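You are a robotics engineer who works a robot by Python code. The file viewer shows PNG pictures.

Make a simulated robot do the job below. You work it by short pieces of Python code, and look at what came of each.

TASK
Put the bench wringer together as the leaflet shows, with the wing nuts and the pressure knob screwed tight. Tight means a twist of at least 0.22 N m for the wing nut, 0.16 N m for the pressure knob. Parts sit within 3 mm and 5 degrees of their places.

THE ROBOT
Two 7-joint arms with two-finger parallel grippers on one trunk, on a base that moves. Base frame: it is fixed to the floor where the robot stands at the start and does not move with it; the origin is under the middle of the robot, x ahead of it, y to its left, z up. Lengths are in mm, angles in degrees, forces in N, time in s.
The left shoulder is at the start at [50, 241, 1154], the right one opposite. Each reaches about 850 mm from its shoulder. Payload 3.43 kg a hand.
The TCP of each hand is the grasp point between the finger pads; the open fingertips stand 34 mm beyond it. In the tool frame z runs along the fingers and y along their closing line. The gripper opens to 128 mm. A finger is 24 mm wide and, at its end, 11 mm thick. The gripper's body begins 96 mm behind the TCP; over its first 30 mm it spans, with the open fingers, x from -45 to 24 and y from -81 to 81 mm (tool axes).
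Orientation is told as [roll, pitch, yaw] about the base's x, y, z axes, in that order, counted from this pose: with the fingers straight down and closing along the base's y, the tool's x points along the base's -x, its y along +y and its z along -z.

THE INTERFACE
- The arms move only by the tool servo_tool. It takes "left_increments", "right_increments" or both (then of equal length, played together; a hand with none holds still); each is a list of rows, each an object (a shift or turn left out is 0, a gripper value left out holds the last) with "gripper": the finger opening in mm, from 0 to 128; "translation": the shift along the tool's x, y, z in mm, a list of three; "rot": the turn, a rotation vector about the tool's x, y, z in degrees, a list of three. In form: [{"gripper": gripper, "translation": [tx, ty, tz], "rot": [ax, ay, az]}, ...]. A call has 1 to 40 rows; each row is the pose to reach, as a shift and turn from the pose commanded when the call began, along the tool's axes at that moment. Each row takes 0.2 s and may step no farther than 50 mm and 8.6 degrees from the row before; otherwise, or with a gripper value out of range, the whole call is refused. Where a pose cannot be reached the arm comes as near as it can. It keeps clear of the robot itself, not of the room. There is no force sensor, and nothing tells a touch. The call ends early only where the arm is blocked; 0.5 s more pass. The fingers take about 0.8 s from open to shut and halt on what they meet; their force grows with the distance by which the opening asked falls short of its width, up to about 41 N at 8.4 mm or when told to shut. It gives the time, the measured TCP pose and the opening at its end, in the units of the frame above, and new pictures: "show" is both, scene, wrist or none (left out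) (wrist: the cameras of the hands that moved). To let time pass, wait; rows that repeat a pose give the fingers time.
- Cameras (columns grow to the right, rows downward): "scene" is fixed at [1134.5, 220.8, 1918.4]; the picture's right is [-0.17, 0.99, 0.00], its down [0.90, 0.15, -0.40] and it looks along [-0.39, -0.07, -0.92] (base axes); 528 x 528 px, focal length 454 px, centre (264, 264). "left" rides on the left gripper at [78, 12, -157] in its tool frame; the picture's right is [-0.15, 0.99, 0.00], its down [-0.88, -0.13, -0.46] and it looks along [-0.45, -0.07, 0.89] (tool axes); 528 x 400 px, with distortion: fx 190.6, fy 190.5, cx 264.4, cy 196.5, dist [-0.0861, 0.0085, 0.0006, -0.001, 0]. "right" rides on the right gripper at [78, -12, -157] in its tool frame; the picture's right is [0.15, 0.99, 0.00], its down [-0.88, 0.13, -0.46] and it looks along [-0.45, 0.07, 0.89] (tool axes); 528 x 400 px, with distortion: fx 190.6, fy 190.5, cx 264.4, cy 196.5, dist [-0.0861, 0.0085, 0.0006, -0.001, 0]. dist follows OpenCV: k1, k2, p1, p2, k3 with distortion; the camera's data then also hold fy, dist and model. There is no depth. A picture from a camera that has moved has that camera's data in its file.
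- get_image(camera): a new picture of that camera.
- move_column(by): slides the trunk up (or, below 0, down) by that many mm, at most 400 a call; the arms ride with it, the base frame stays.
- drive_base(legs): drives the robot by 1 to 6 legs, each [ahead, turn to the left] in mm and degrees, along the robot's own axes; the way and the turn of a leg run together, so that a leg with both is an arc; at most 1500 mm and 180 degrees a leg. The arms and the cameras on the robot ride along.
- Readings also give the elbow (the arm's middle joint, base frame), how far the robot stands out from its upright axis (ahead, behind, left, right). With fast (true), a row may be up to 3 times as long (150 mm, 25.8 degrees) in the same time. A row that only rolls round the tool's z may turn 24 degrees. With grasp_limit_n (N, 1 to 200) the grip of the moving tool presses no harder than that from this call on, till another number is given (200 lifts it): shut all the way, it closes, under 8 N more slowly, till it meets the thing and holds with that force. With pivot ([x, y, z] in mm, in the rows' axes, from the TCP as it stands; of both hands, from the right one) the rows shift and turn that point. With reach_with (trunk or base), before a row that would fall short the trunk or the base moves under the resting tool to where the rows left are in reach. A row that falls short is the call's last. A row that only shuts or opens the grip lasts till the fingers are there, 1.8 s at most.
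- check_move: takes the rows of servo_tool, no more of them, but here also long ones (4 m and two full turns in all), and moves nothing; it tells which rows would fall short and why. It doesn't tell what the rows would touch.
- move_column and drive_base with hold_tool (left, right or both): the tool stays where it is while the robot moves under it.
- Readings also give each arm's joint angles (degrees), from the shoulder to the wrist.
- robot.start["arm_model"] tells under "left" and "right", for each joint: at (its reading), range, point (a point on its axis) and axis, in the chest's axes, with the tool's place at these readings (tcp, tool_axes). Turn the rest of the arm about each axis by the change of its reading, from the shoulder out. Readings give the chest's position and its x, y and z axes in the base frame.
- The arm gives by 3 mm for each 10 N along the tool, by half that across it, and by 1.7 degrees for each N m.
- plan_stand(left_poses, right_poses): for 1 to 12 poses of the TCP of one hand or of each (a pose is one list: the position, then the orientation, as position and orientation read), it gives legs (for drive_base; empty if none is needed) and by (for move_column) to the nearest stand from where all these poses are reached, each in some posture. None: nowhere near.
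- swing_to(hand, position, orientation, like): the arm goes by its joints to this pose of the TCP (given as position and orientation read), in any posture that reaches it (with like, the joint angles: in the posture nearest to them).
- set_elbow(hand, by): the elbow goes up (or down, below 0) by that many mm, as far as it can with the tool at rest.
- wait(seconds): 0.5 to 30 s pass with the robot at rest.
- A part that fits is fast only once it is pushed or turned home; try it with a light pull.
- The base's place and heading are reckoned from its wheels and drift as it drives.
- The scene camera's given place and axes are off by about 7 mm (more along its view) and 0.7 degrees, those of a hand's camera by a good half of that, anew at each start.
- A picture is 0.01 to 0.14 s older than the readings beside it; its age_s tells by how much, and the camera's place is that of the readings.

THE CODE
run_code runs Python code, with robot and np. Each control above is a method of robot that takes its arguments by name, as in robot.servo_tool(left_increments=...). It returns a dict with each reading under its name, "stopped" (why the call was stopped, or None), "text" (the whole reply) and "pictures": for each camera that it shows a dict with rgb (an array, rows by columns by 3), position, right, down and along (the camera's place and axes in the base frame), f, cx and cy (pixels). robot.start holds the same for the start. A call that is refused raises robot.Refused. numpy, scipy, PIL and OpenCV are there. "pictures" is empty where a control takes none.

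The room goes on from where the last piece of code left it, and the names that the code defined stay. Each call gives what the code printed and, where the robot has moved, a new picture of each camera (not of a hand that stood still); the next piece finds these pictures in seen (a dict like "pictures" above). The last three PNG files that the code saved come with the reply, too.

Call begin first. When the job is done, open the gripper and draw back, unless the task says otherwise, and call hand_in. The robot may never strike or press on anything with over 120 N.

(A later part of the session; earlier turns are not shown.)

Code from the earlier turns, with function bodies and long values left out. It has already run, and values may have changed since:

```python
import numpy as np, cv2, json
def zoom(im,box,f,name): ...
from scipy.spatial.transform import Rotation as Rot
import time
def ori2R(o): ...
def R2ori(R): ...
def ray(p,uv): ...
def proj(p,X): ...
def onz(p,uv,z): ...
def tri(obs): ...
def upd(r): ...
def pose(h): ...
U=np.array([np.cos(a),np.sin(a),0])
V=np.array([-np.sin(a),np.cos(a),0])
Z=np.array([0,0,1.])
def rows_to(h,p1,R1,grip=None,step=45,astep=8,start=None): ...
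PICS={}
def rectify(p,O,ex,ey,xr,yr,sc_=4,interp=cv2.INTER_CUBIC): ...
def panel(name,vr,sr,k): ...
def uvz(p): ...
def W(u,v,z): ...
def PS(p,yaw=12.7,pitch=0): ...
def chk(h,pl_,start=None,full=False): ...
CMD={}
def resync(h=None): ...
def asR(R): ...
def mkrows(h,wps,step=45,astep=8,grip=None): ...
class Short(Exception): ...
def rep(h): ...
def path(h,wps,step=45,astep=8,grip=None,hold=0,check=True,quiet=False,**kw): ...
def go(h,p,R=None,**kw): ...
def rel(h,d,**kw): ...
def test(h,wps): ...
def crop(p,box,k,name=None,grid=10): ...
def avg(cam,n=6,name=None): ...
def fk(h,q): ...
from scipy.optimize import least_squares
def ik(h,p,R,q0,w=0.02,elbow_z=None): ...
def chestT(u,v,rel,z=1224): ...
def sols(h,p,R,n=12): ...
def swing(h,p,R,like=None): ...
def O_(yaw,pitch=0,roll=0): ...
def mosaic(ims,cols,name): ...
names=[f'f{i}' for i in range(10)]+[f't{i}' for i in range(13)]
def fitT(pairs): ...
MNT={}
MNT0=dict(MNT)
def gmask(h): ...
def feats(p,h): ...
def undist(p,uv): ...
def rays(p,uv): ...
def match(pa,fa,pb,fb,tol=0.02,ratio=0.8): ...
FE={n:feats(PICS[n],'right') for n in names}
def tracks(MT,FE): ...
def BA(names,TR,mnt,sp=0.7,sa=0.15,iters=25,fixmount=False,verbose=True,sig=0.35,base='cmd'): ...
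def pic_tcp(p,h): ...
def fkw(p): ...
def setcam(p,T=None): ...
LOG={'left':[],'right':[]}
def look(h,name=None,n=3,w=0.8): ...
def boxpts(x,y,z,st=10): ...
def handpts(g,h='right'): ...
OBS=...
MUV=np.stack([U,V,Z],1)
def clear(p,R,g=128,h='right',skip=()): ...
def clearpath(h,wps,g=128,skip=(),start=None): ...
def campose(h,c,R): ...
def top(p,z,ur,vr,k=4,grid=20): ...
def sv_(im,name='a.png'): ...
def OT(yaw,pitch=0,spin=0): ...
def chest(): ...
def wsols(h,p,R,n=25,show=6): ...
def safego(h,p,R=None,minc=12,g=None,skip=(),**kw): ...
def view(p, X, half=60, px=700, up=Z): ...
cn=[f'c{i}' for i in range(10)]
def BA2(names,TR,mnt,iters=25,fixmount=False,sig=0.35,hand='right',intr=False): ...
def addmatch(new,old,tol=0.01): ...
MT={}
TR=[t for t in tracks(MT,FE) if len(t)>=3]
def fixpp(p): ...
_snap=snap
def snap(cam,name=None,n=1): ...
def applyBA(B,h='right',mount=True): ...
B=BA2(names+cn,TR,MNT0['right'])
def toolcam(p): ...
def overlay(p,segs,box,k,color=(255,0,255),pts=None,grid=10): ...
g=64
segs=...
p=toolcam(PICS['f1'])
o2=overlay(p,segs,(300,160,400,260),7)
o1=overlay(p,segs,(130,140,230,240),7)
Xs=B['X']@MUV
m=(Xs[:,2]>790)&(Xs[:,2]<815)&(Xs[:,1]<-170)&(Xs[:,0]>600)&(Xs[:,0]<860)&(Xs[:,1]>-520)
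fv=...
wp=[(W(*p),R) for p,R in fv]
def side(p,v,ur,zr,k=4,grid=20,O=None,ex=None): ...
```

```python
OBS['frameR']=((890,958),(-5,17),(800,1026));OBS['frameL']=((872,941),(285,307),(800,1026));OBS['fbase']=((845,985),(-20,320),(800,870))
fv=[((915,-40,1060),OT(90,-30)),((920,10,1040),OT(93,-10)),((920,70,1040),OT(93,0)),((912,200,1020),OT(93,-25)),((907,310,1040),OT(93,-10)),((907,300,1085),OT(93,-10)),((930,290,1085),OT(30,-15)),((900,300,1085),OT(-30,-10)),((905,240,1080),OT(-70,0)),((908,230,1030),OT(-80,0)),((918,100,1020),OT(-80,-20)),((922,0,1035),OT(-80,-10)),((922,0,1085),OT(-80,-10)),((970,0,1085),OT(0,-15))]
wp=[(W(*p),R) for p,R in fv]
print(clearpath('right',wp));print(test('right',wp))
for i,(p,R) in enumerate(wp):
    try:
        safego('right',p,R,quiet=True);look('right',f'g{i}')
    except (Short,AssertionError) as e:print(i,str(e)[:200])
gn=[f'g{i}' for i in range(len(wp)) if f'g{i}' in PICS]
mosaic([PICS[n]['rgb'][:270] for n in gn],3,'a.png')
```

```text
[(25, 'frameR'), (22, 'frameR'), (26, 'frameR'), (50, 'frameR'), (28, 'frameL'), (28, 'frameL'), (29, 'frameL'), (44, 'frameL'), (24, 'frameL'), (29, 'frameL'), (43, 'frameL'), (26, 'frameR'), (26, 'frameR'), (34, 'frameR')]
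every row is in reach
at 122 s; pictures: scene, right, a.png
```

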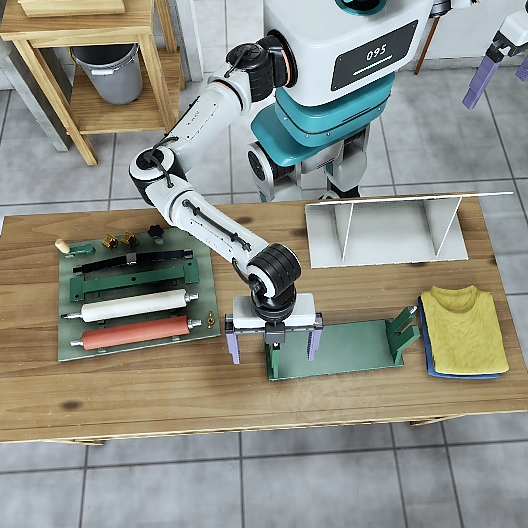

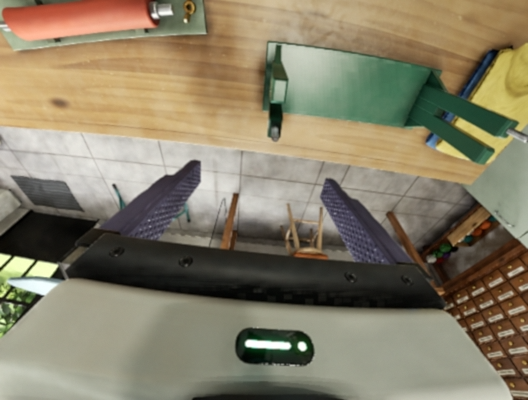

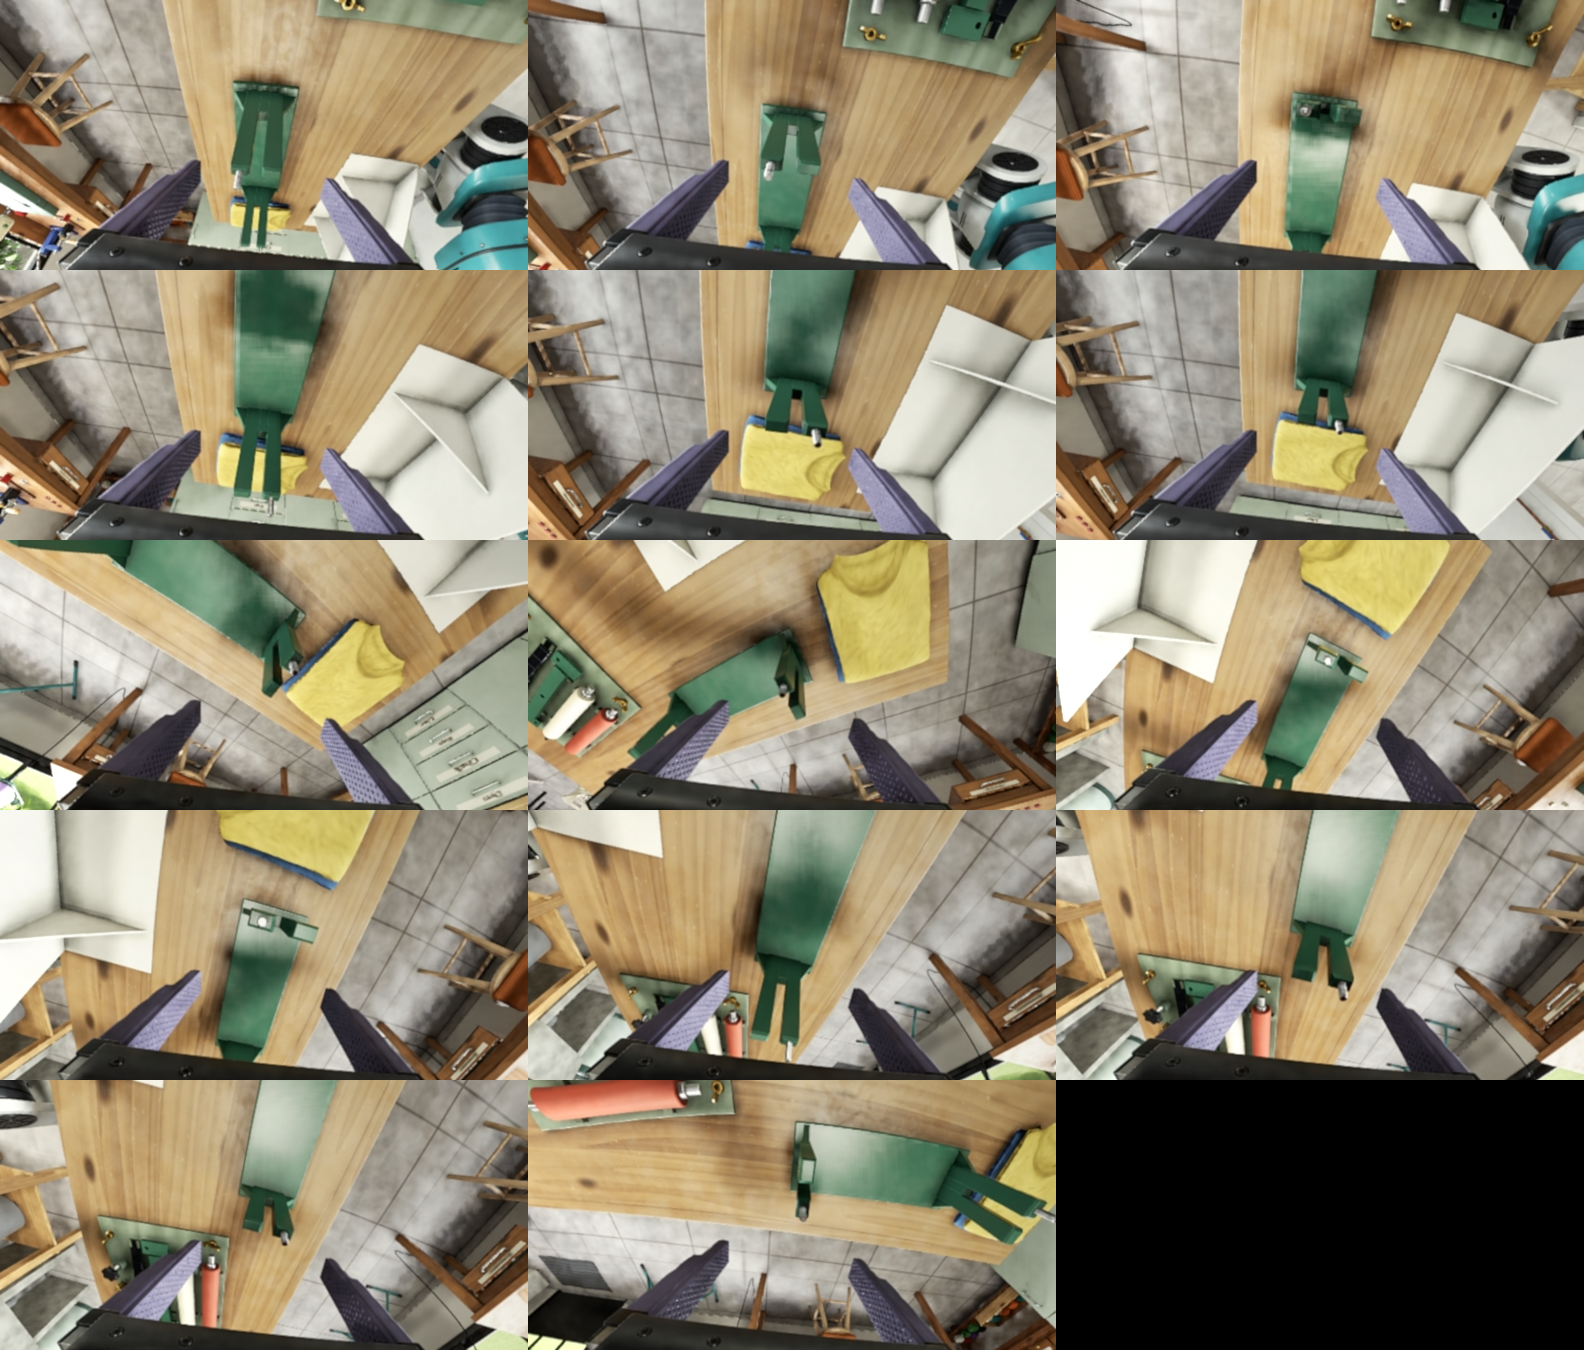

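```python
addmatch(gn,names+cn,0.01)
TR=[t for t in tracks(MT,FE) if len(t)>=3]
ALL=names+cn+gn
B=BA2(ALL,TR,MNT0['right']);applyBA(B)
print(np.round(B['d'][-len(gn):].mean(0),2).tolist(),np.round(B['d'][-len(gn):].std(0),2).tolist())
from scipy.ndimage import map_coordinates
# primitives: ('box',T(3x3),o,lo,hi) ; ('cyl',T,o,r,z0,z1) axis= local z
def prim_edges(pr,C,n=9):
    # returns points, tangents (world); fixed count; plus mask
    T,o=pr[1],pr[2];c=T.T@(C-o);P=[];D=[];ok=[]
    ts=(np.arange(n)+1)/(n+1)
    if pr[0]=='box':
        lo,hi=np.array(pr[3],float),np.array(pr[4],float)
        for ax in range(3):
            a,b=(ax+1)%3,(ax+2)%3
            for sa in(0,1):
                for sb in(0,1):
                    p=np.zeros((n,3));p[:,ax]=lo[ax]+(hi[ax]-lo[ax])*ts;p[:,a]=(lo,hi)[sa][a];p[:,b]=(lo,hi)[sb][b]
                    fa=(c[a]-p[0,a])*(2*sa-1)>0;fb=(c[b]-p[0,b])*(2*sb-1)>0
                    P.append(p);D.append(np.tile(np.eye(3)[ax],(n,1)));ok+=[fa or fb]*n
    else:
        r,z0,z1=pr[3:6];dd=np.hypot(c[0],c[1]);th=np.arctan2(c[1],c[0]);al=np.arccos(min(1,r/max(dd,1e-6)))
        for s_ in(1,-1):
            P.append(np.stack([np.full(n,r*np.cos(th+s_*al)),np.full(n,r*np.sin(th+s_*al)),z0+(z1-z0)*ts],1));D.append(np.tile([0,0,1.],(n,1)));ok+=[dd>r]*n
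        an=th+np.arange(2*n)*np.pi/n
        for z,sg in((z0,-1),(z1,1)):
            P.append(np.stack([r*np.cos(an),r*np.sin(an),np.full(2*n,z)],1));D.append(np.stack([-np.sin(an),np.cos(an),0*an],1));ok+=list(((c[2]-z)*sg>0)|(np.cos(an-th)*dd>r))
    return np.vstack(P)@T.T+o,np.vstack(D)@T.T,np.array(ok)
def hidden(pr,C,P,eps=0.25):
    T,o=pr[1],pr[2];c=T.T@(C-o);d=(P-o)@T-c
    with np.errstate(all='ignore'):
        if pr[0]=='box':
            t1=(np.array(pr[3])+eps-c)/d;t2=(np.array(pr[4])-eps-c)/d
            tn=np.minimum(t1,t2).max(1);tf=np.maximum(t1,t2).min(1)
        else:
            r,z0,z1=pr[3]-eps,pr[4]+eps,pr[5]-eps
            A=(d[:,:2]**2).sum(1);b=d[:,:2]@c[:2];disc=b*b-A*(c[0]**2+c[1]**2-r*r);sq=np.sqrt(disc)
            t1=(z0-c[2])/d[:,2];t2=(z1-c[2])/d[:,2]
            tn=np.maximum((-b-sq)/A,np.minimum(t1,t2));tf=np.minimum((-b+sq)/A,np.maximum(t1,t2))
            tn[disc<0]=9
    return (tn<tf)&(tn<1)&(tf>0)
def handprims(p):
    if 'hand' not in p:return []
    P,R=p.get('T',p['cmd']) if not p.get('istool') else (np.zeros(3),np.eye(3));g=p['grip']/2
    return [('box',R,P,(-13,g-.5,-20),(14,g+13,34)),('box',R,P,(-13,-g-13,-20),(14,-g+.5,34)),('box',R,P,(-15,g-.5,-96),(18,g+18,-10)),('box',R,P,(-15,-g-18,-96),(18,-g+.5,-10)),('box',R,P,(-45,-83,-126),(26,83,-94))]
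def model_pts(prims,p,n=9,occ=(),vis=True):
    C=p['position'];E=[prim_edges(pr,C,n) for pr in prims]
    P=np.vstack([e[0] for e in E]);D=np.vstack([e[1] for e in E]);ok=np.concatenate([e[2] for e in E])
    if vis:
        for pr in list(prims)+handprims(p)+list(occ)+p.get('occ',[]):ok&=~hidden(pr,C,P)
        ok&=((P-C)@p['along'])>0.45*np.linalg.norm(P-C,axis=1)
        uv=proj(p,P);hh,ww=p['rgb'].shape[:2];ok&=(uv[:,0]>4)&(uv[:,0]<ww-5)&(uv[:,1]>4)&(uv[:,1]<hh-5)
    return P,D,ok
def edgefit(model,x0,pics,free=None,rng_=(3,2,1.5,1.2),n=9,minG=7,prior=None,occ=(),verbose=True,lin=True):
    x=dict(x0);free=list(free or x0)
    for rg in rng_:
        data=[]
        for p in pics:
            P,D,ok=model_pts(model(x),p,n,occ);idx=np.where(ok)[0]
            if not len(idx):continue
            uv=proj(p,P[idx]);t=proj(p,P[idx]+0.3*D[idx])-uv;ln=np.linalg.norm(t,axis=1);t/=ln[:,None]+1e-9;nn=np.stack([-t[:,1],t[:,0]],1)
            ss=np.arange(-rg-0.75,rg+0.76,0.25);im=np.asarray(p['rgb'],float);prof=0
            for off in(-0.7,0,0.7):
                S=uv[:,None]+off*t[:,None]+ss[None,:,None]*nn[:,None]
                prof=prof+np.stack([map_coordinates(im[...,c],[S[...,1],S[...,0]],order=1,mode='nearest') for c in range(3)],-1)/3
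            G=np.linalg.norm(prof[:,4:]-prof[:,:-4],axis=2)/np.sqrt(3);sg=ss[2:-2]
            Gw=G*np.exp(-0.5*(sg/(rg*1.2))**2);Gw[:,1:-1]*=(G[:,1:-1]>=G[:,2:])&(G[:,1:-1]>=G[:,:-2]);Gw[:,[0,-1]]=0
            j=np.clip(Gw.argmax(1),1,len(sg)-2);i=np.arange(len(j));g0=G[i,j]
            s0=sg[j]+0.25*np.clip(0.5*(G[i,j-1]-G[i,j+1])/(G[i,j-1]-2*g0+G[i,j+1]-1e-9),-.5,.5)
            good=(g0>minG)&(Gw[i,j]>0)
            data.append((p,idx[good],(uv+s0[:,None]*nn)[good],nn[good],np.sqrt(np.minimum(g0[good],30)/30)))
        def f(z):
            xx=dict(x);xx.update(zip(free,z));pr=model(xx);r=[]
            for p,idx,q,nn,w in data:
                if len(idx):r.append(w*((proj(p,model_pts(pr,p,n,vis=False)[0][idx])-q)*nn).sum(1))
            if prior:r.append([(xx[k]-x0[k])/s_*0.3 for k,s_ in prior.items()])
            return np.concatenate(r)
        z0=np.array([x[k] for k in free],float)
        s_=least_squares(lambda dz:f(z0+dz),np.zeros(len(z0)),loss='cauchy',f_scale=0.4,max_nfev=12,diff_step=None,x_scale=1.0)
        x.update(zip(free,z0+s_.x))
    sd=np.sqrt(np.diag(np.linalg.pinv(s_.jac.T@s_.jac)))*0.4
    if verbose:print('n',len(s_.fun),'med',round(np.median(np.abs(s_.fun)),2),', '.join(f'{k}={x[k]:.2f}({e:.2f})' for k,e in zip(free,sd)))
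    return x
def draw(prims,p,X,half=50,px=440,up=None,n=25,occ=(),col=(255,0,255)):
    d=np.array(X)-p['position'];dist=np.linalg.norm(d);d/=dist
    up=(Z if abs(d[2])<0.93 else -U) if up is None else up
    ex=np.cross(d,up);ex/=np.linalg.norm(ex);ey=np.cross(d,ex);k=px/2/half
    o=rectify(p,X,ex,ey,(-half,half),(-half,half),k)[:px,:px].copy()
    if prims:
        P,D,ok=model_pts(prims,p,n,occ);Q=P[ok]-p['position'];Q=Q*dist/(Q@d)[:,None]
        for a,b in zip(Q@ex,Q@ey):
            if abs(a)<half and abs(b)<half:cv2.circle(o,(int((a+half)*k*8),int((b+half)*k*8)),8,col,-1,cv2.LINE_AA,3)
    return o
def Rz(a):return Rot.from_euler('z',a,degrees=True).as_matrix()
def frameM(x):
    T=Rz(12.7+x['yaw']);o=W(x['u'],x['v'],0);pr=[]
    for s_ in(1,-1):
        b0,b1=s_*x['S']-x['T']/2,s_*x['S']+x['T']/2
        pr+=[('box',T,o,(x['s'],b0,870),(x['w'],b1,x['H'])),('box',T,o,(-x['w'],b0,870),(-x['s'],b1,x['H'])),('box',T,o,(-x['s']-1,b0,812),(x['s']+1,b1,x['zb']))]
        pr.append(('cyl',T,o+T@[-s_*x['sa'],s_*x['S'],0],x['sr'],x['H'],x['sH']))
    pr.append(('box',T,o,(-x['bw'],-x['bl'],800),(x['bw'],x['bl'],x['bz'])))
    return pr
fx=dict(u=915.2,v=150.5,yaw=3.25,S=145.3,T=15,s=8.3,w=31.7,H=994,zb=868,sa=20.5,sr=4,sH=1023,bw=60,bl=166,bz=808)
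t0=time.time();fx=edgefit(frameM,fx,[PICS[n] for n in gn+[f'f{i}' for i in range(10)]],rng_=(2.5,1.5,1.2));print(time.time()-t0)
pr=frameM(fx)
mosaic([draw(pr,PICS[n],W(924,5,970),60) for n in('g0','g1','g2','g10','g11','g13')]+[draw(pr,PICS[n],W(907,296,970),60) for n in('g3','g4','g6','g7','g8','g9')],4,'a.png')
```

```text
obs 6975 median px 0.3 inl 0.79 mount [-3.5, 1.13, 5.45, -0.03, 0.15, 0.24, -0.0, -0.0, -0.0, -0.0] sd [0.13, 0.11, 0.34, 0.02, 0.02, 0.02, 0.0, 0.0, 0.0, 0.0]
[0.06, 0.12, -0.1, -0.02, -0.04, 0.02] [0.27, 0.29, 0.36, 0.08, 0.11, 0.14]
n 5422 med 0.28 u=914.72(0.02), v=150.35(0.02), yaw=3.52(0.01), S=144.97(0.02), T=15.49(0.05), s=7.86(0.04), w=31.74(0.03), H=996.27(0.10), zb=878.67(0.20), sa=19.96(0.06), sr=3.86(0.04), sH=1024.02(0.15), bw=57.43(0.07), bl=165.25(0.12), bz=812.68(0.35)
22.195919275283813
at 122 s; pictures: a.png
```

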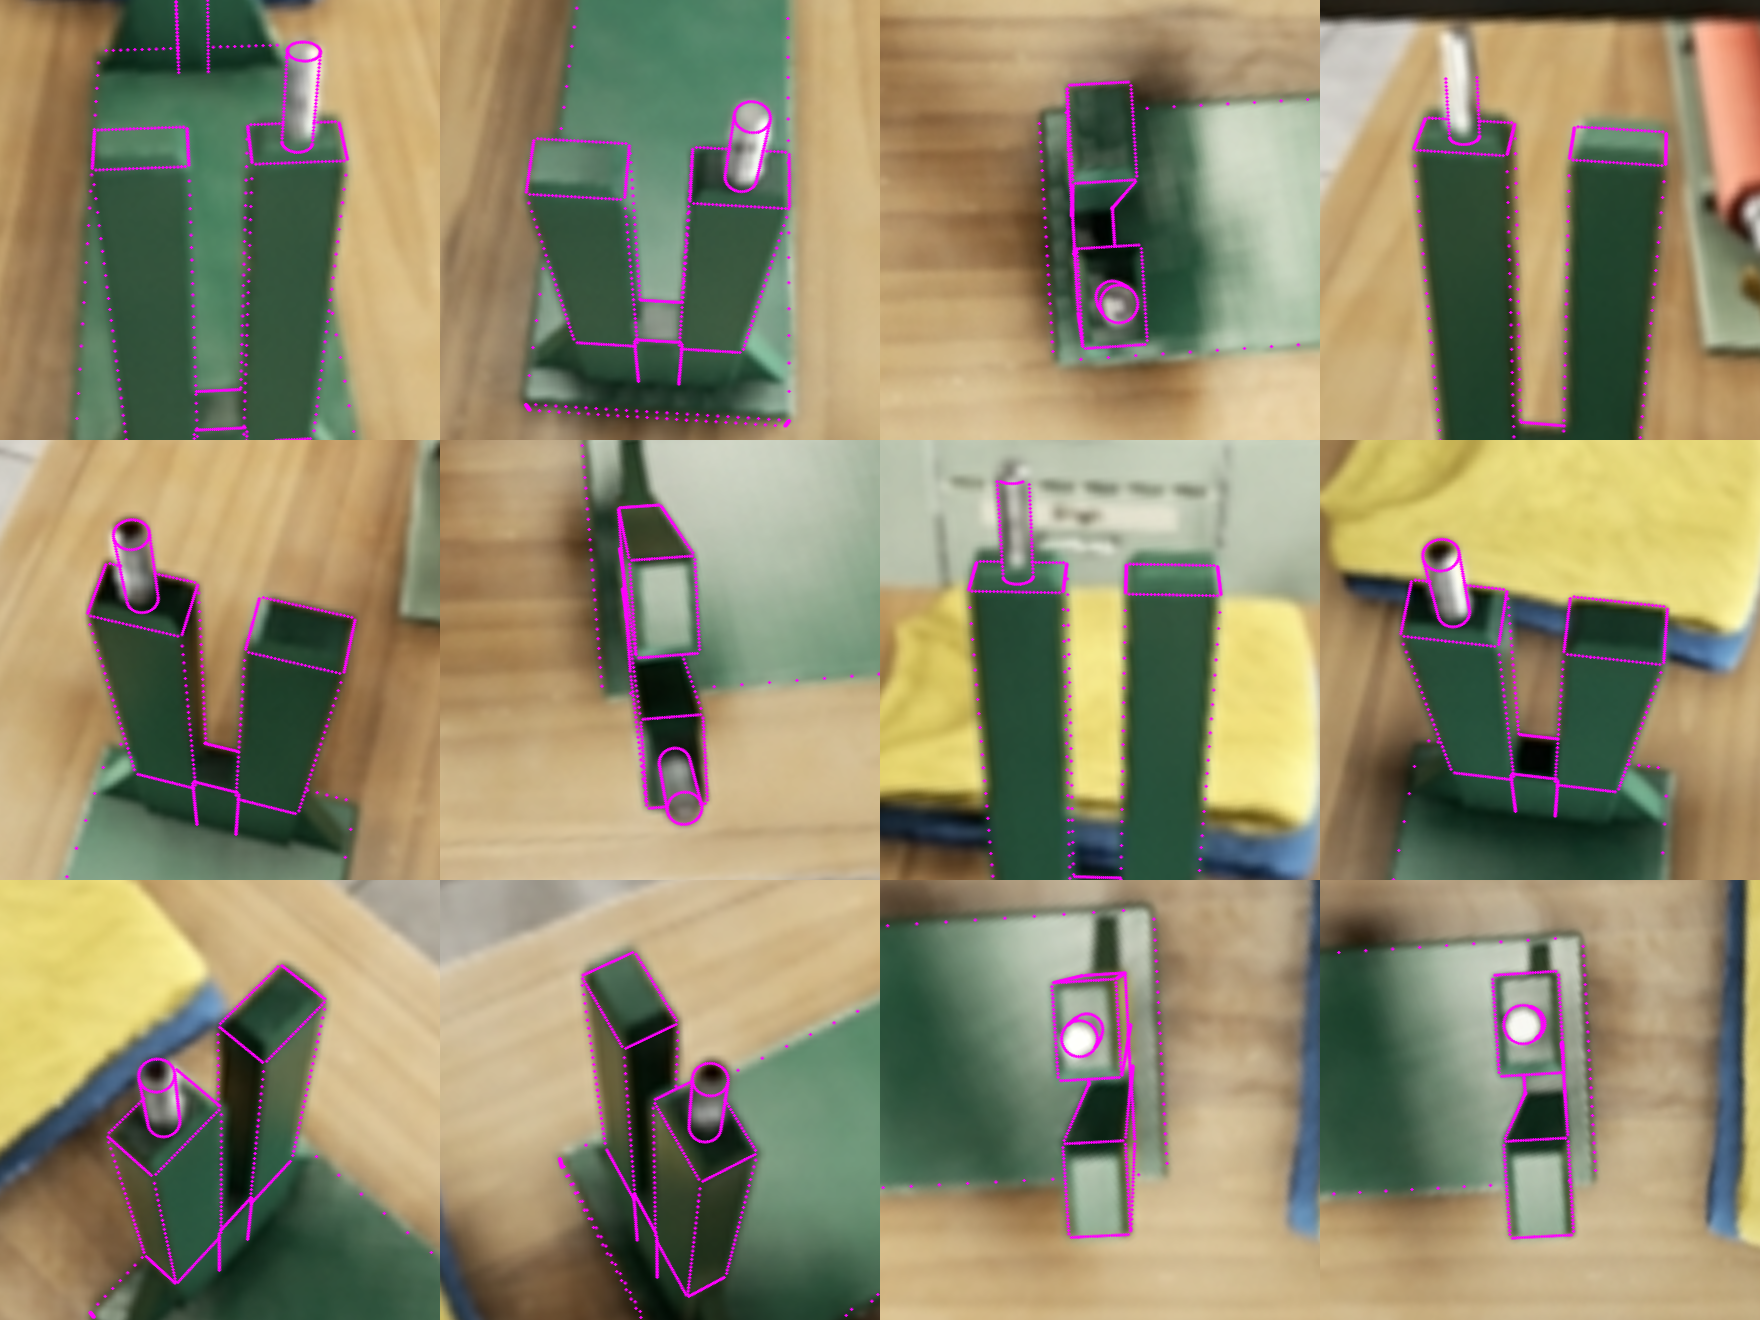

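```python
FT=Rz(12.7+fx['yaw']);FO=W(fx['u'],fx['v'],0)
def F(a,b,z):return FO+FT@np.array([a,b,z],float)
def inF(p):return FT.T@(np.array(p)-FO)
YZ=np.array([[1,0,0],[0,0,1],[0,-1,0]],float) # local z -> +y
def rollerP(T,o,x,long_):
    A=T@YZ;L=x['L'];pr=[('cyl',A,o,x['r'],-L,L),('cyl',A,o,x['rc'],L,x['Lc']),('cyl',A,o,x['rc'],-x['Lc'],-L),('cyl',A,o,x['rj'],x['Lc'],x['Lj'])]
    if long_:pr+=[('cyl',A,o,x['rj'],-x['Lk'],-x['Lc']),('box',T@Rot.from_euler('y',x['spin'],degrees=True).as_matrix(),o,(-x['q'],-x['Lq'],-x['q']),(x['q'],-x['Lk'],x['q']))]
    else:pr+=[('cyl',A,o,x['rj'],-x['Lj'],-x['Lc'])]
    return pr
def creamM(x):return rollerP(Rz(12.7+x['yaw']),W(x['u'],x['v'],x['z']),x,True)
def redM(x):return rollerP(Rz(12.7+x['yaw']),W(x['u'],x['v'],x['z']),x,False)
tn=[f't{i}' for i in range(13)]+[f'c{i}' for i in range(10)]
mosaic([top(PICS[n],832,(750,910),(-540,-130),4) for n in('t1','t5')],1,'a.png')
mosaic([top(PICS[n],832,(780,920),(-530,-420),5) for n in('t9','t3','c2')]+[top(PICS[n],832,(740,880),(-230,-120),5) for n in('t6','t7','t5')],3,'b.png')
```

```text
at 122 s; pictures: a.png, b.png
```

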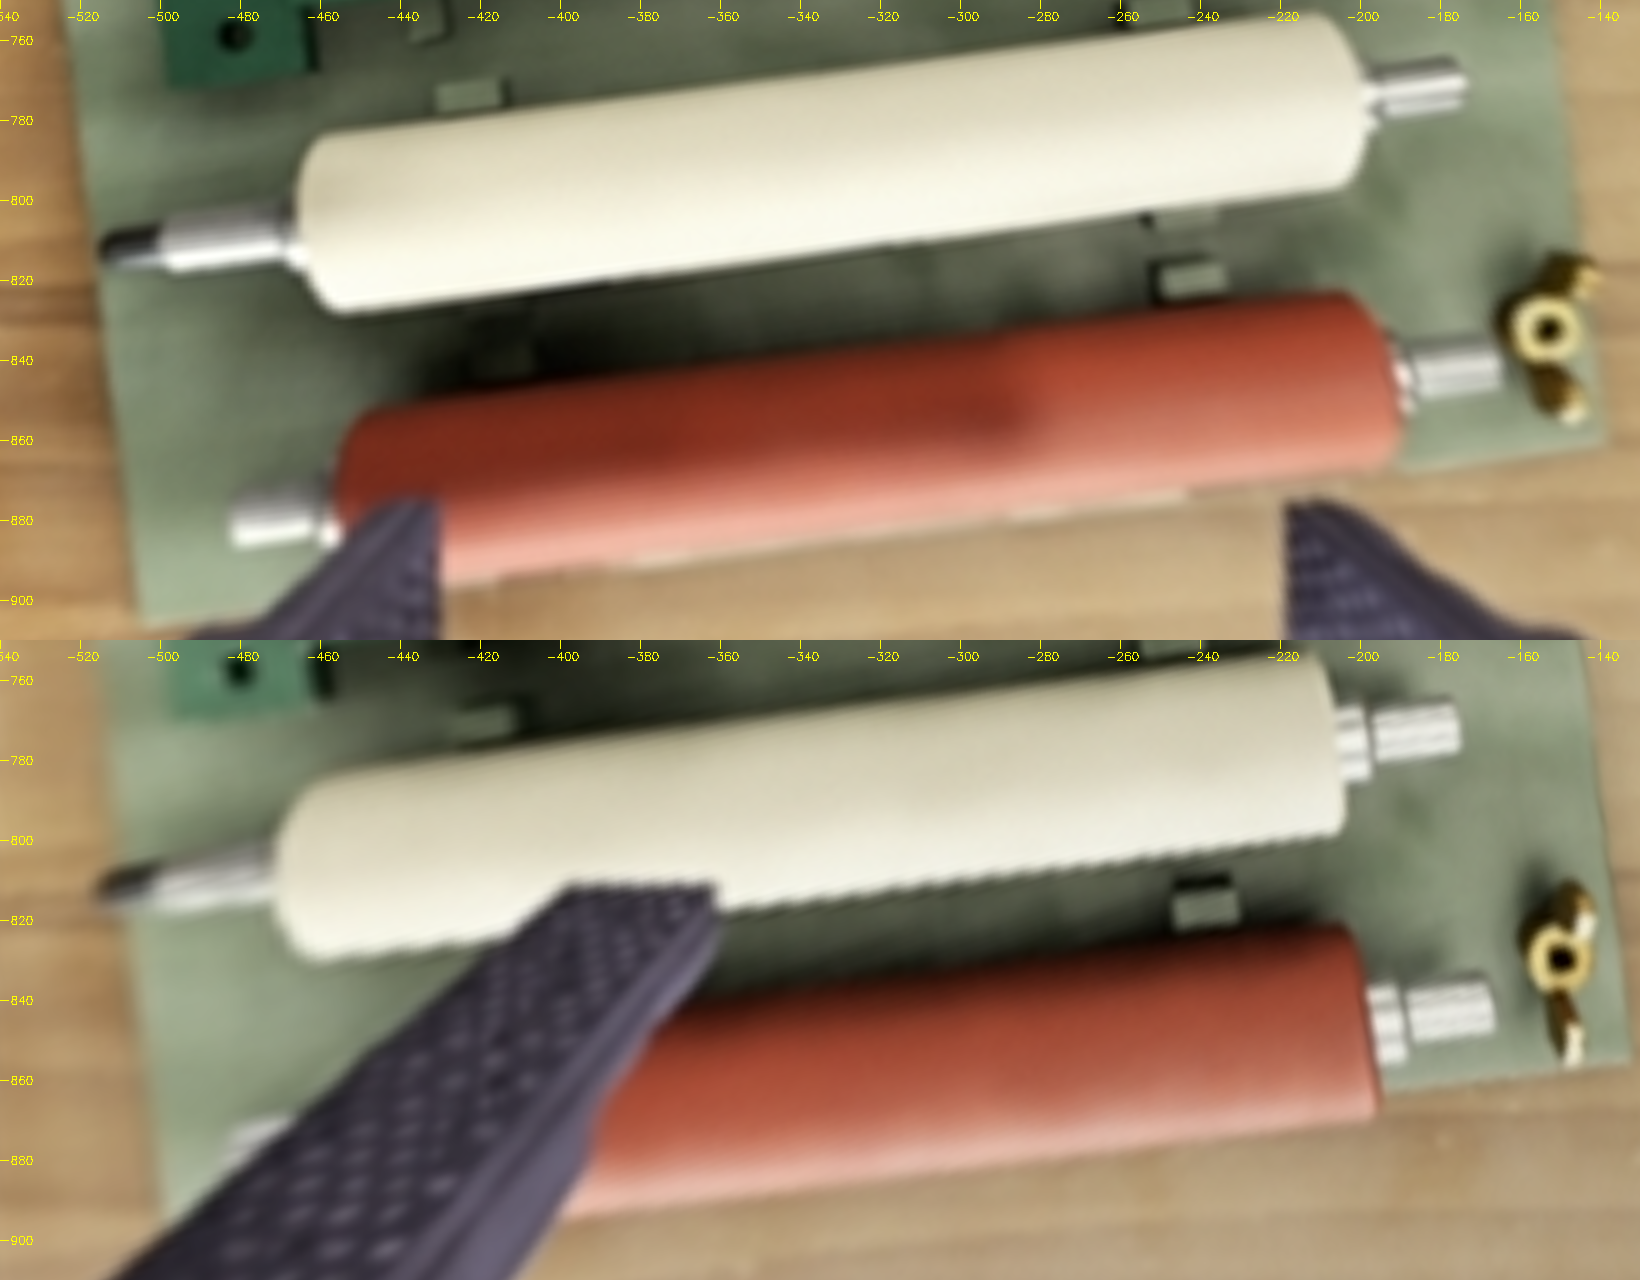

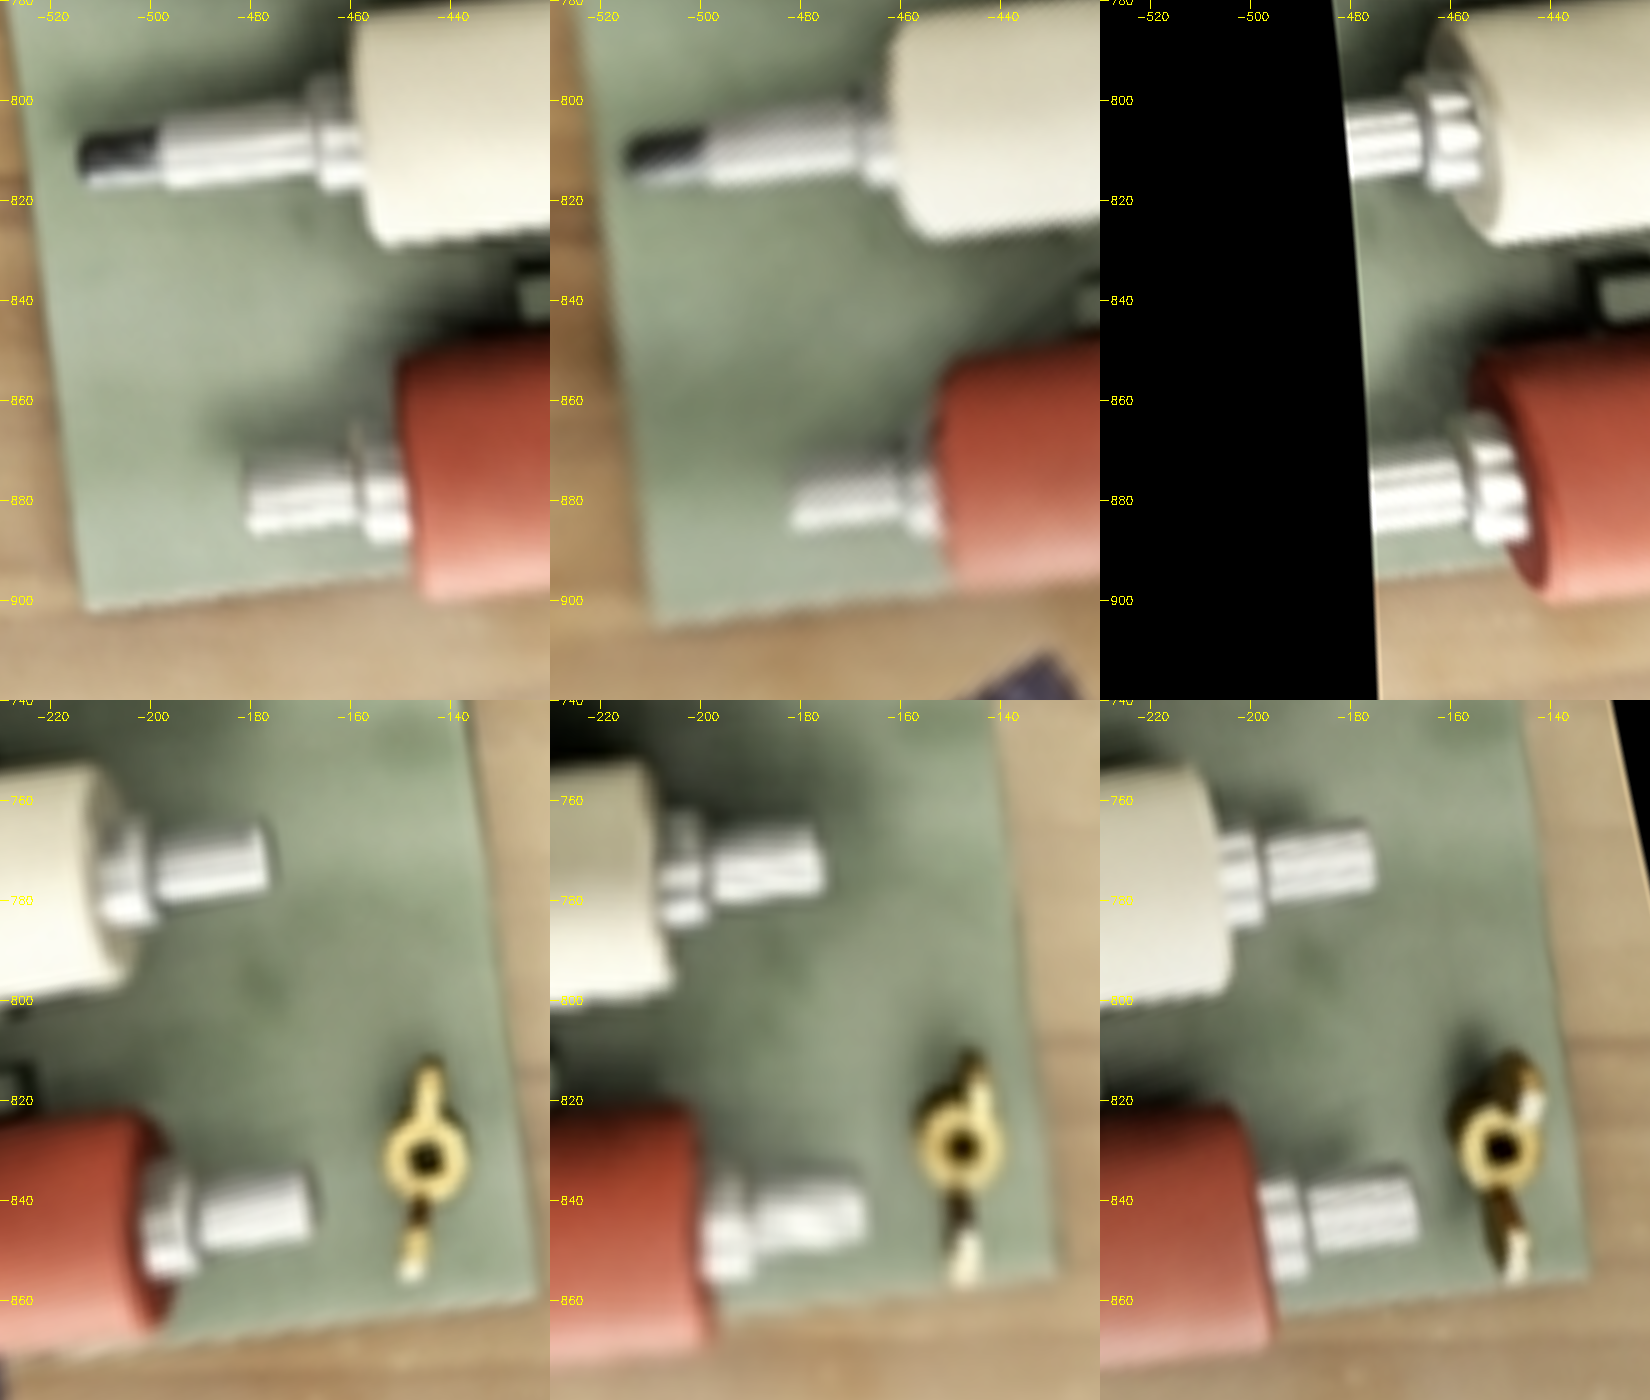

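```python
rx=dict(u=861.3,v=-324.3,z=831,yaw=7.1,r=22,L=125,rc=10.5,Lc=134.5,rj=7,Lj=157)
cx=dict(rx,u=791.7,v=-333,Lk=166,Lq=182,q=5,spin=0)
tp=[PICS[n] for n in tn]
rx=edgefit(redM,rx,tp,occ=creamM(cx),rng_=(2.5,1.5,1.2))
cx=edgefit(creamM,cx,tp,occ=redM(rx),rng_=(2.5,1.5,1.2))
pr=creamM(cx)+redM(rx)
mosaic([draw(pr,PICS[n],W(845,-475,831),55) for n in('t9','t3','t2','c2')]+[draw(pr,PICS[n],W(810,-195,831),55) for n in('t6','t7','t5','t0')],4,'a.png')
```

```text
n 1479 med 0.3 u=861.06(0.09), v=-324.03(0.06), z=831.73(0.17), yaw=7.14(0.02), r=20.34(0.11), L=125.76(0.08), rc=9.38(0.09), Lc=134.00(0.11), rj=5.59(0.07), Lj=157.19(0.11)
n 2704 med 0.27 u=790.25(0.04), v=-333.07(0.06), z=831.26(0.07), yaw=7.11(0.01), r=22.14(0.05), L=124.71(0.09), rc=10.81(0.06), Lc=134.18(0.09), rj=6.95(0.05), Lj=156.84(0.20), Lk=165.07(0.10), Lq=181.67(0.10), q=4.10(0.05), spin=10.60(1.24)
at 122 s; pictures: a.png
```

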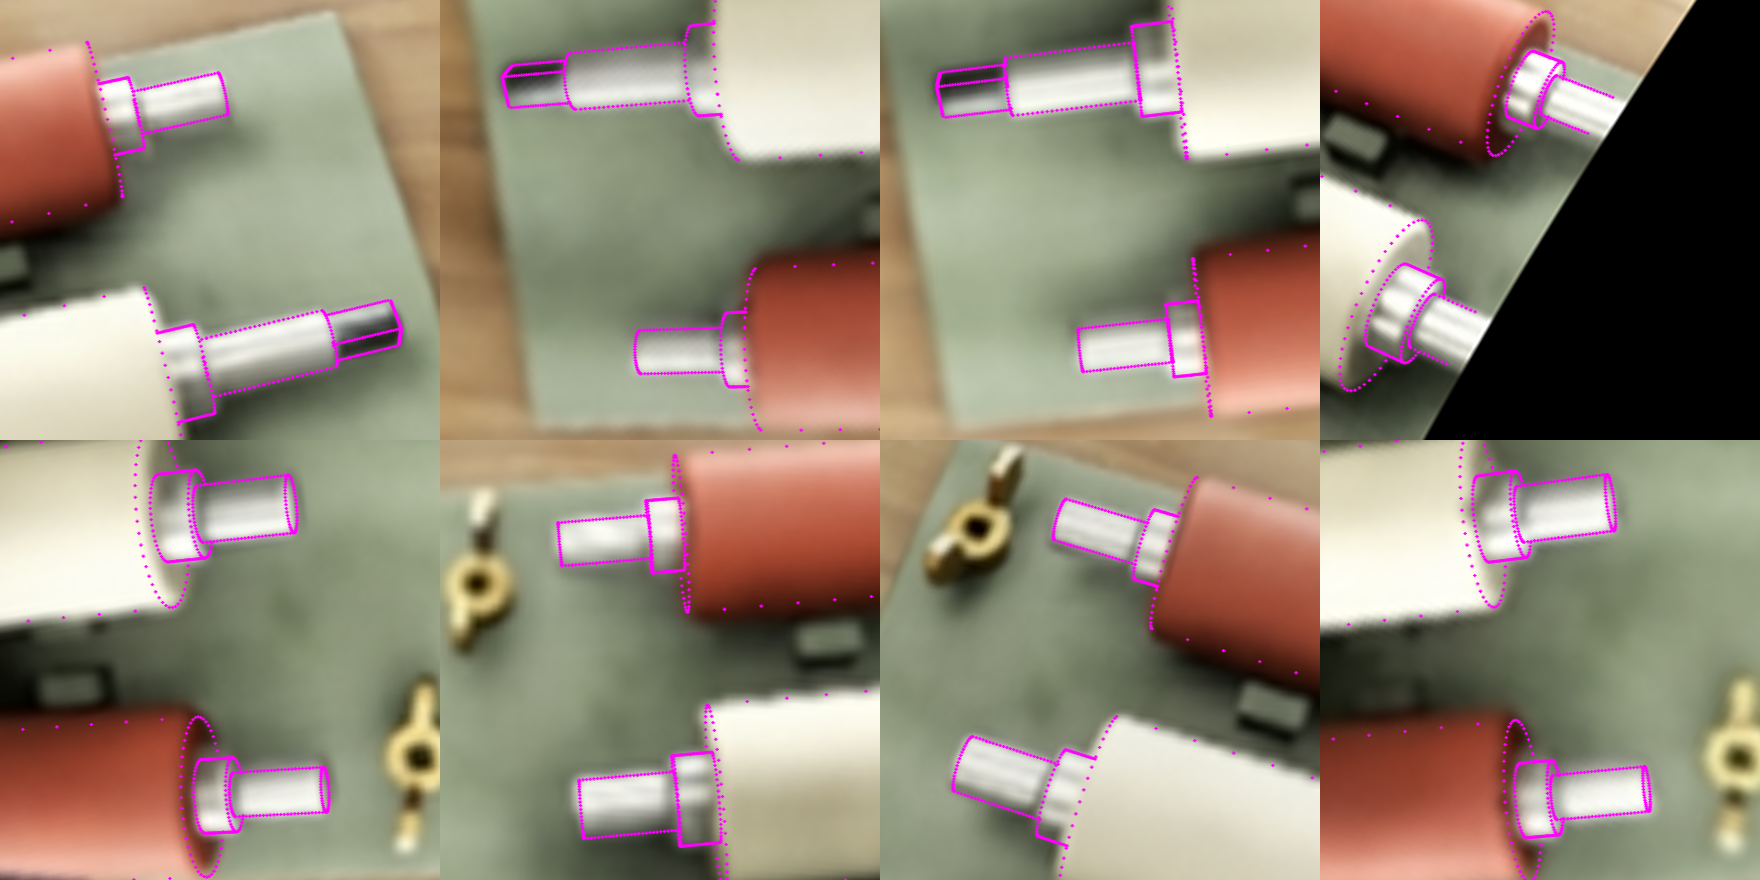

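```python
def refit(h):
    fT=fitT(LOG[h]);return fT
fT=refit('right');print(uvz(fT(CMD['right'])[0]-CMD['right'][0]))
TY=7.11;TT=Rz(12.7+TY)
cc=W(790.25,-333.07,831.3)
Rg=OT(90+TY)
path('right',[(W(930,-60,1100),OT(45,-5)),(W(800,-250,1050),Rg),(cc+70*Z,Rg)],grip=58)
p=look('right','h0')
x_=edgefit(creamM,cx,[p],free=['u','v','yaw'],rng_=(2,1.5))
sv_(np.hstack([draw(creamM(cx),p,cc-TT[:,1]*70,90,700),crop(p,(160,0,360,250),2.8)]))
```

```text
fit [0.34, 0.5, -0.62, -0.08, -0.07, -0.0] res [0.71, 0.74, 0.89, 0.11, 0.16, 0.15]
[ 0.4  0.5 -0.6]
right uvz [ 790.7 -332.9  901.9] ori [  0.1   0.  109.7] err [0.4 0.2 0.6] [-0.   0.1 -0.1] grip 58.1 j [91, 110, -103, 84, 91, -78, -94]
n 60 med 0.22 u=790.09(0.17), v=-332.65(0.18), yaw=7.13(0.08)
at 127 s; pictures: scene, right, a.png
```

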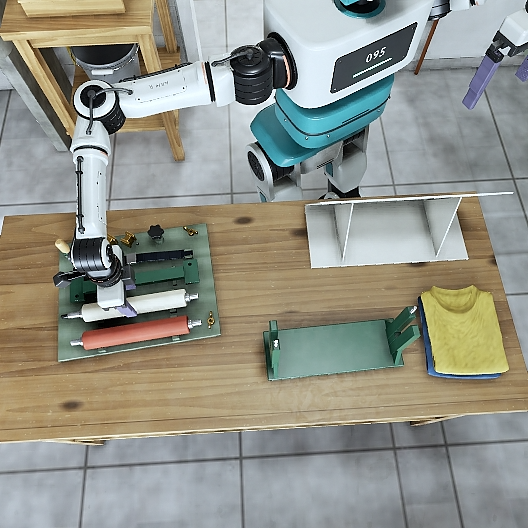

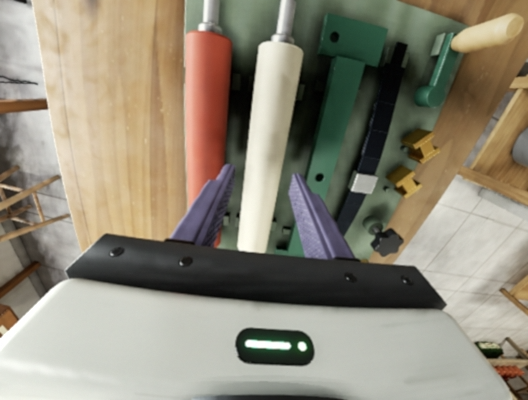

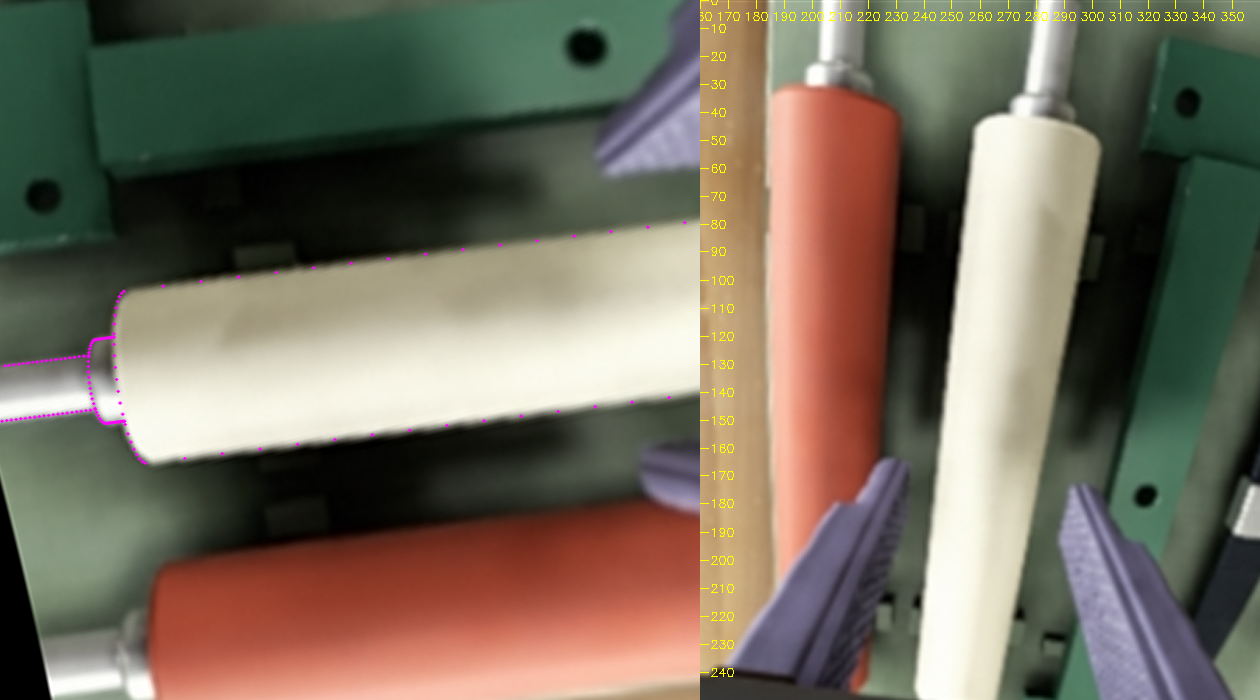

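```python
def grip(h,g,hold=1,**kw):
    r=upd(robot.servo_tool(**{h+'_increments':[{'gripper':float(g)}]*hold},**kw))
    upd(robot.wait(seconds=0.6));rep(h)
    if r['stopped']:print(r['text'])
    return r
go('right',cc+17*Z,Rg,step=12)
p0_=look('right','h1')
grip('right',0)
p1_=look('right','h2')
rel('right',25*Z,step=5)
p2_=look('right','h3');rep('right')
def rollT(x):
    T=Rz(12.7+x['yaw'])@Rot.from_euler('x',x.get('tilt',0),degrees=True).as_matrix();return T,W(x['u'],x['v'],x['z'])
def creamM(x):return rollerP(*rollT(x),x,True)
def redM(x):return rollerP(*rollT(x),x,False)
for p,dz in((p0_,0),(p1_,0),(p2_,24)):edgefit(creamM,dict(cx,z=cx['z']+dz,tilt=0),[p],free=['u','v','yaw'],rng_=(2,1.5),n=15)
mosaic([crop(p,(200,0,340,250),3.5) for p in(p0_,p1_,p2_)],3,'a.png')
```

```text
right uvz [ 789.8 -333.6  848.7] ori [  0.2   0.  109.7] err [-0.5 -0.5  0.4] [-0.1  0.2 -0.1] grip 58.1 j [89, 106, -112, 81, 94, -67, -95]
right uvz [ 790.6 -333.1  848.2] ori [  0.2  -0.1 109.6] err [ 0.4  0.  -0.1] [ 0.   0.2 -0.2] grip 43.6 j [89, 106, -112, 80, 94, -67, -95]
right uvz [ 791.6 -333.2  873.4] ori [  0.2  -0.1 109.6] err [ 1.4 -0.1  0.1] [ 0.   0.2 -0.2] grip 43.6 j [88, 108, -107, 82, 93, -72, -95]
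right uvz [ 792.7 -332.6  872.8] ori [  0.2  -0.1 109.6] err [ 2.4  0.5 -0.5] [ 0.   0.2 -0.2] grip 43.6 j [88, 108, -107, 82, 93, -72, -95]
n 64 med 0.27 u=790.58(0.12), v=-332.43(0.13), yaw=7.06(0.07)
n 59 med 0.24 u=790.54(0.14), v=-332.70(0.11), yaw=7.05(0.08)
n 59 med 0.29 u=790.62(0.19), v=-333.05(0.11), yaw=6.94(0.10)
at 134 s; pictures: scene, right, a.png
```

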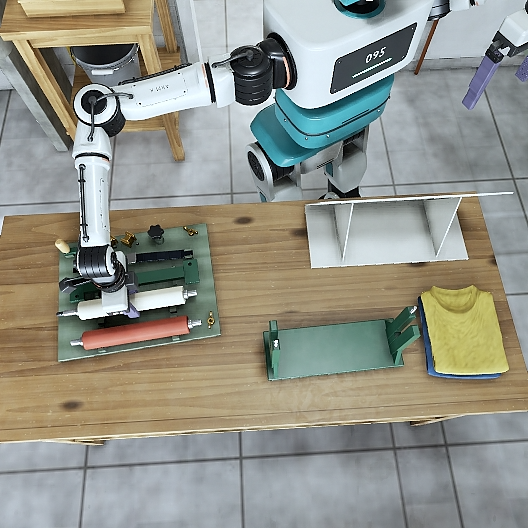

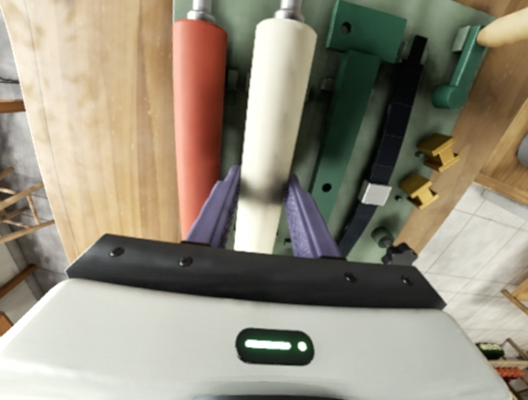

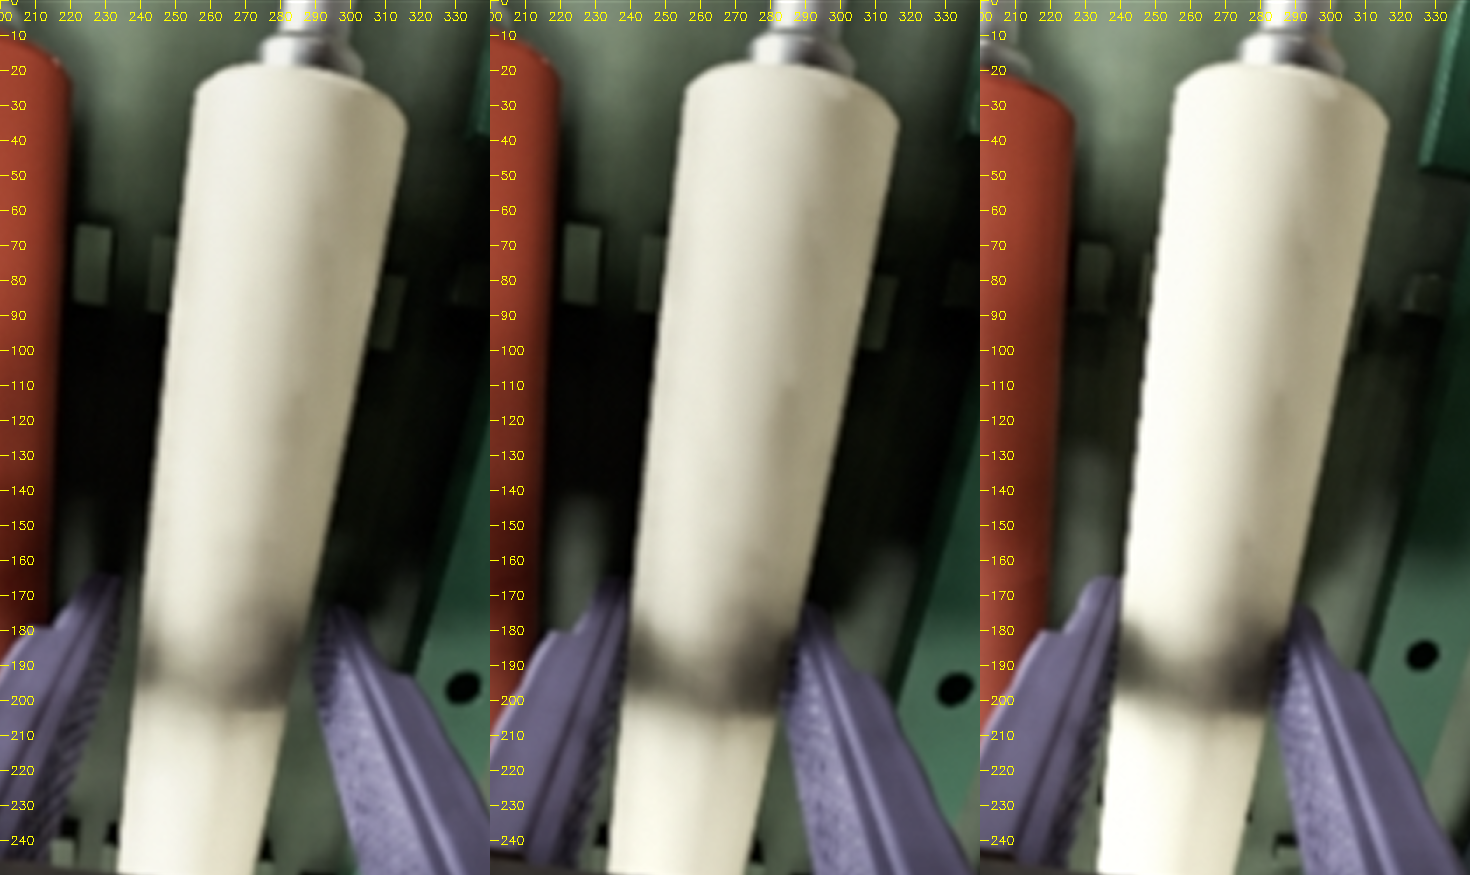

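```python
FY=fx['yaw'];Rf=OT(90+FY)
path('right',[(cc+250*Z,Rg),(F(0,-150,1085),OT(90+5)),(F(0,0,1085),Rf),(F(0,0,1040),Rf)],step=30)
def held(prims_tool,T):
    P,R=T;return [(pr[0],R@pr[1],P+R@pr[2])+tuple(pr[3:]) for pr in prims_tool]
def intool(prims,T):
    P,R=T;return [(pr[0],R.T@pr[1],R.T@(pr[2]-P))+tuple(pr[3:]) for pr in prims]
HELD=intool(creamM(dict(cx,tilt=0)),(cc+17*Z,Rg))
def frameoff(p,free=('u','v','yaw'),held_=None):
    occ=held(held_ if held_ is not None else HELD,p.get('T',p['cmd']))
    x=edgefit(frameM,fx,[p] if isinstance(p,dict) else p,free=list(free),occ=occ+INFRAME,rng_=(2.5,1.5,1.2),n=15,verbose=False,prior={'yaw':0.3} if 'yaw' in free else None)
    o=FT.T@(W(x['u'],x['v'],0)-FO);print('frame seems off by a,b',np.round(o[:2],2).tolist(),'yaw',round(x['yaw']-fx['yaw'],2));return x
INFRAME=[]
p=look('right','h4');rep('right');x_=frameoff(p)
sv_(np.hstack([draw(frameM(fx)+held(HELD,p['cmd']),p,F(0,-130,1000),50,700),crop(p,(160,0,360,250),2.8)]))
```

```text
right uvz [ 914.8  150.8 1040.4] ori [  0.1   0.2 106.3] err [0.1 0.4 0.4] [-0.2  0.   0.1] grip 43.6 j [89, 43, -74, 71, 84, -104, -37]
right uvz [ 914.8  150.8 1040.4] ori [  0.1   0.2 106.3] err [0.1 0.4 0.4] [-0.2  0.   0.1] grip 43.6 j [89, 43, -74, 71, 84, -104, -37]
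frame seems off by a,b [-0.9, 1.25] yaw 0.28
at 141 s; pictures: scene, right, a.png
```

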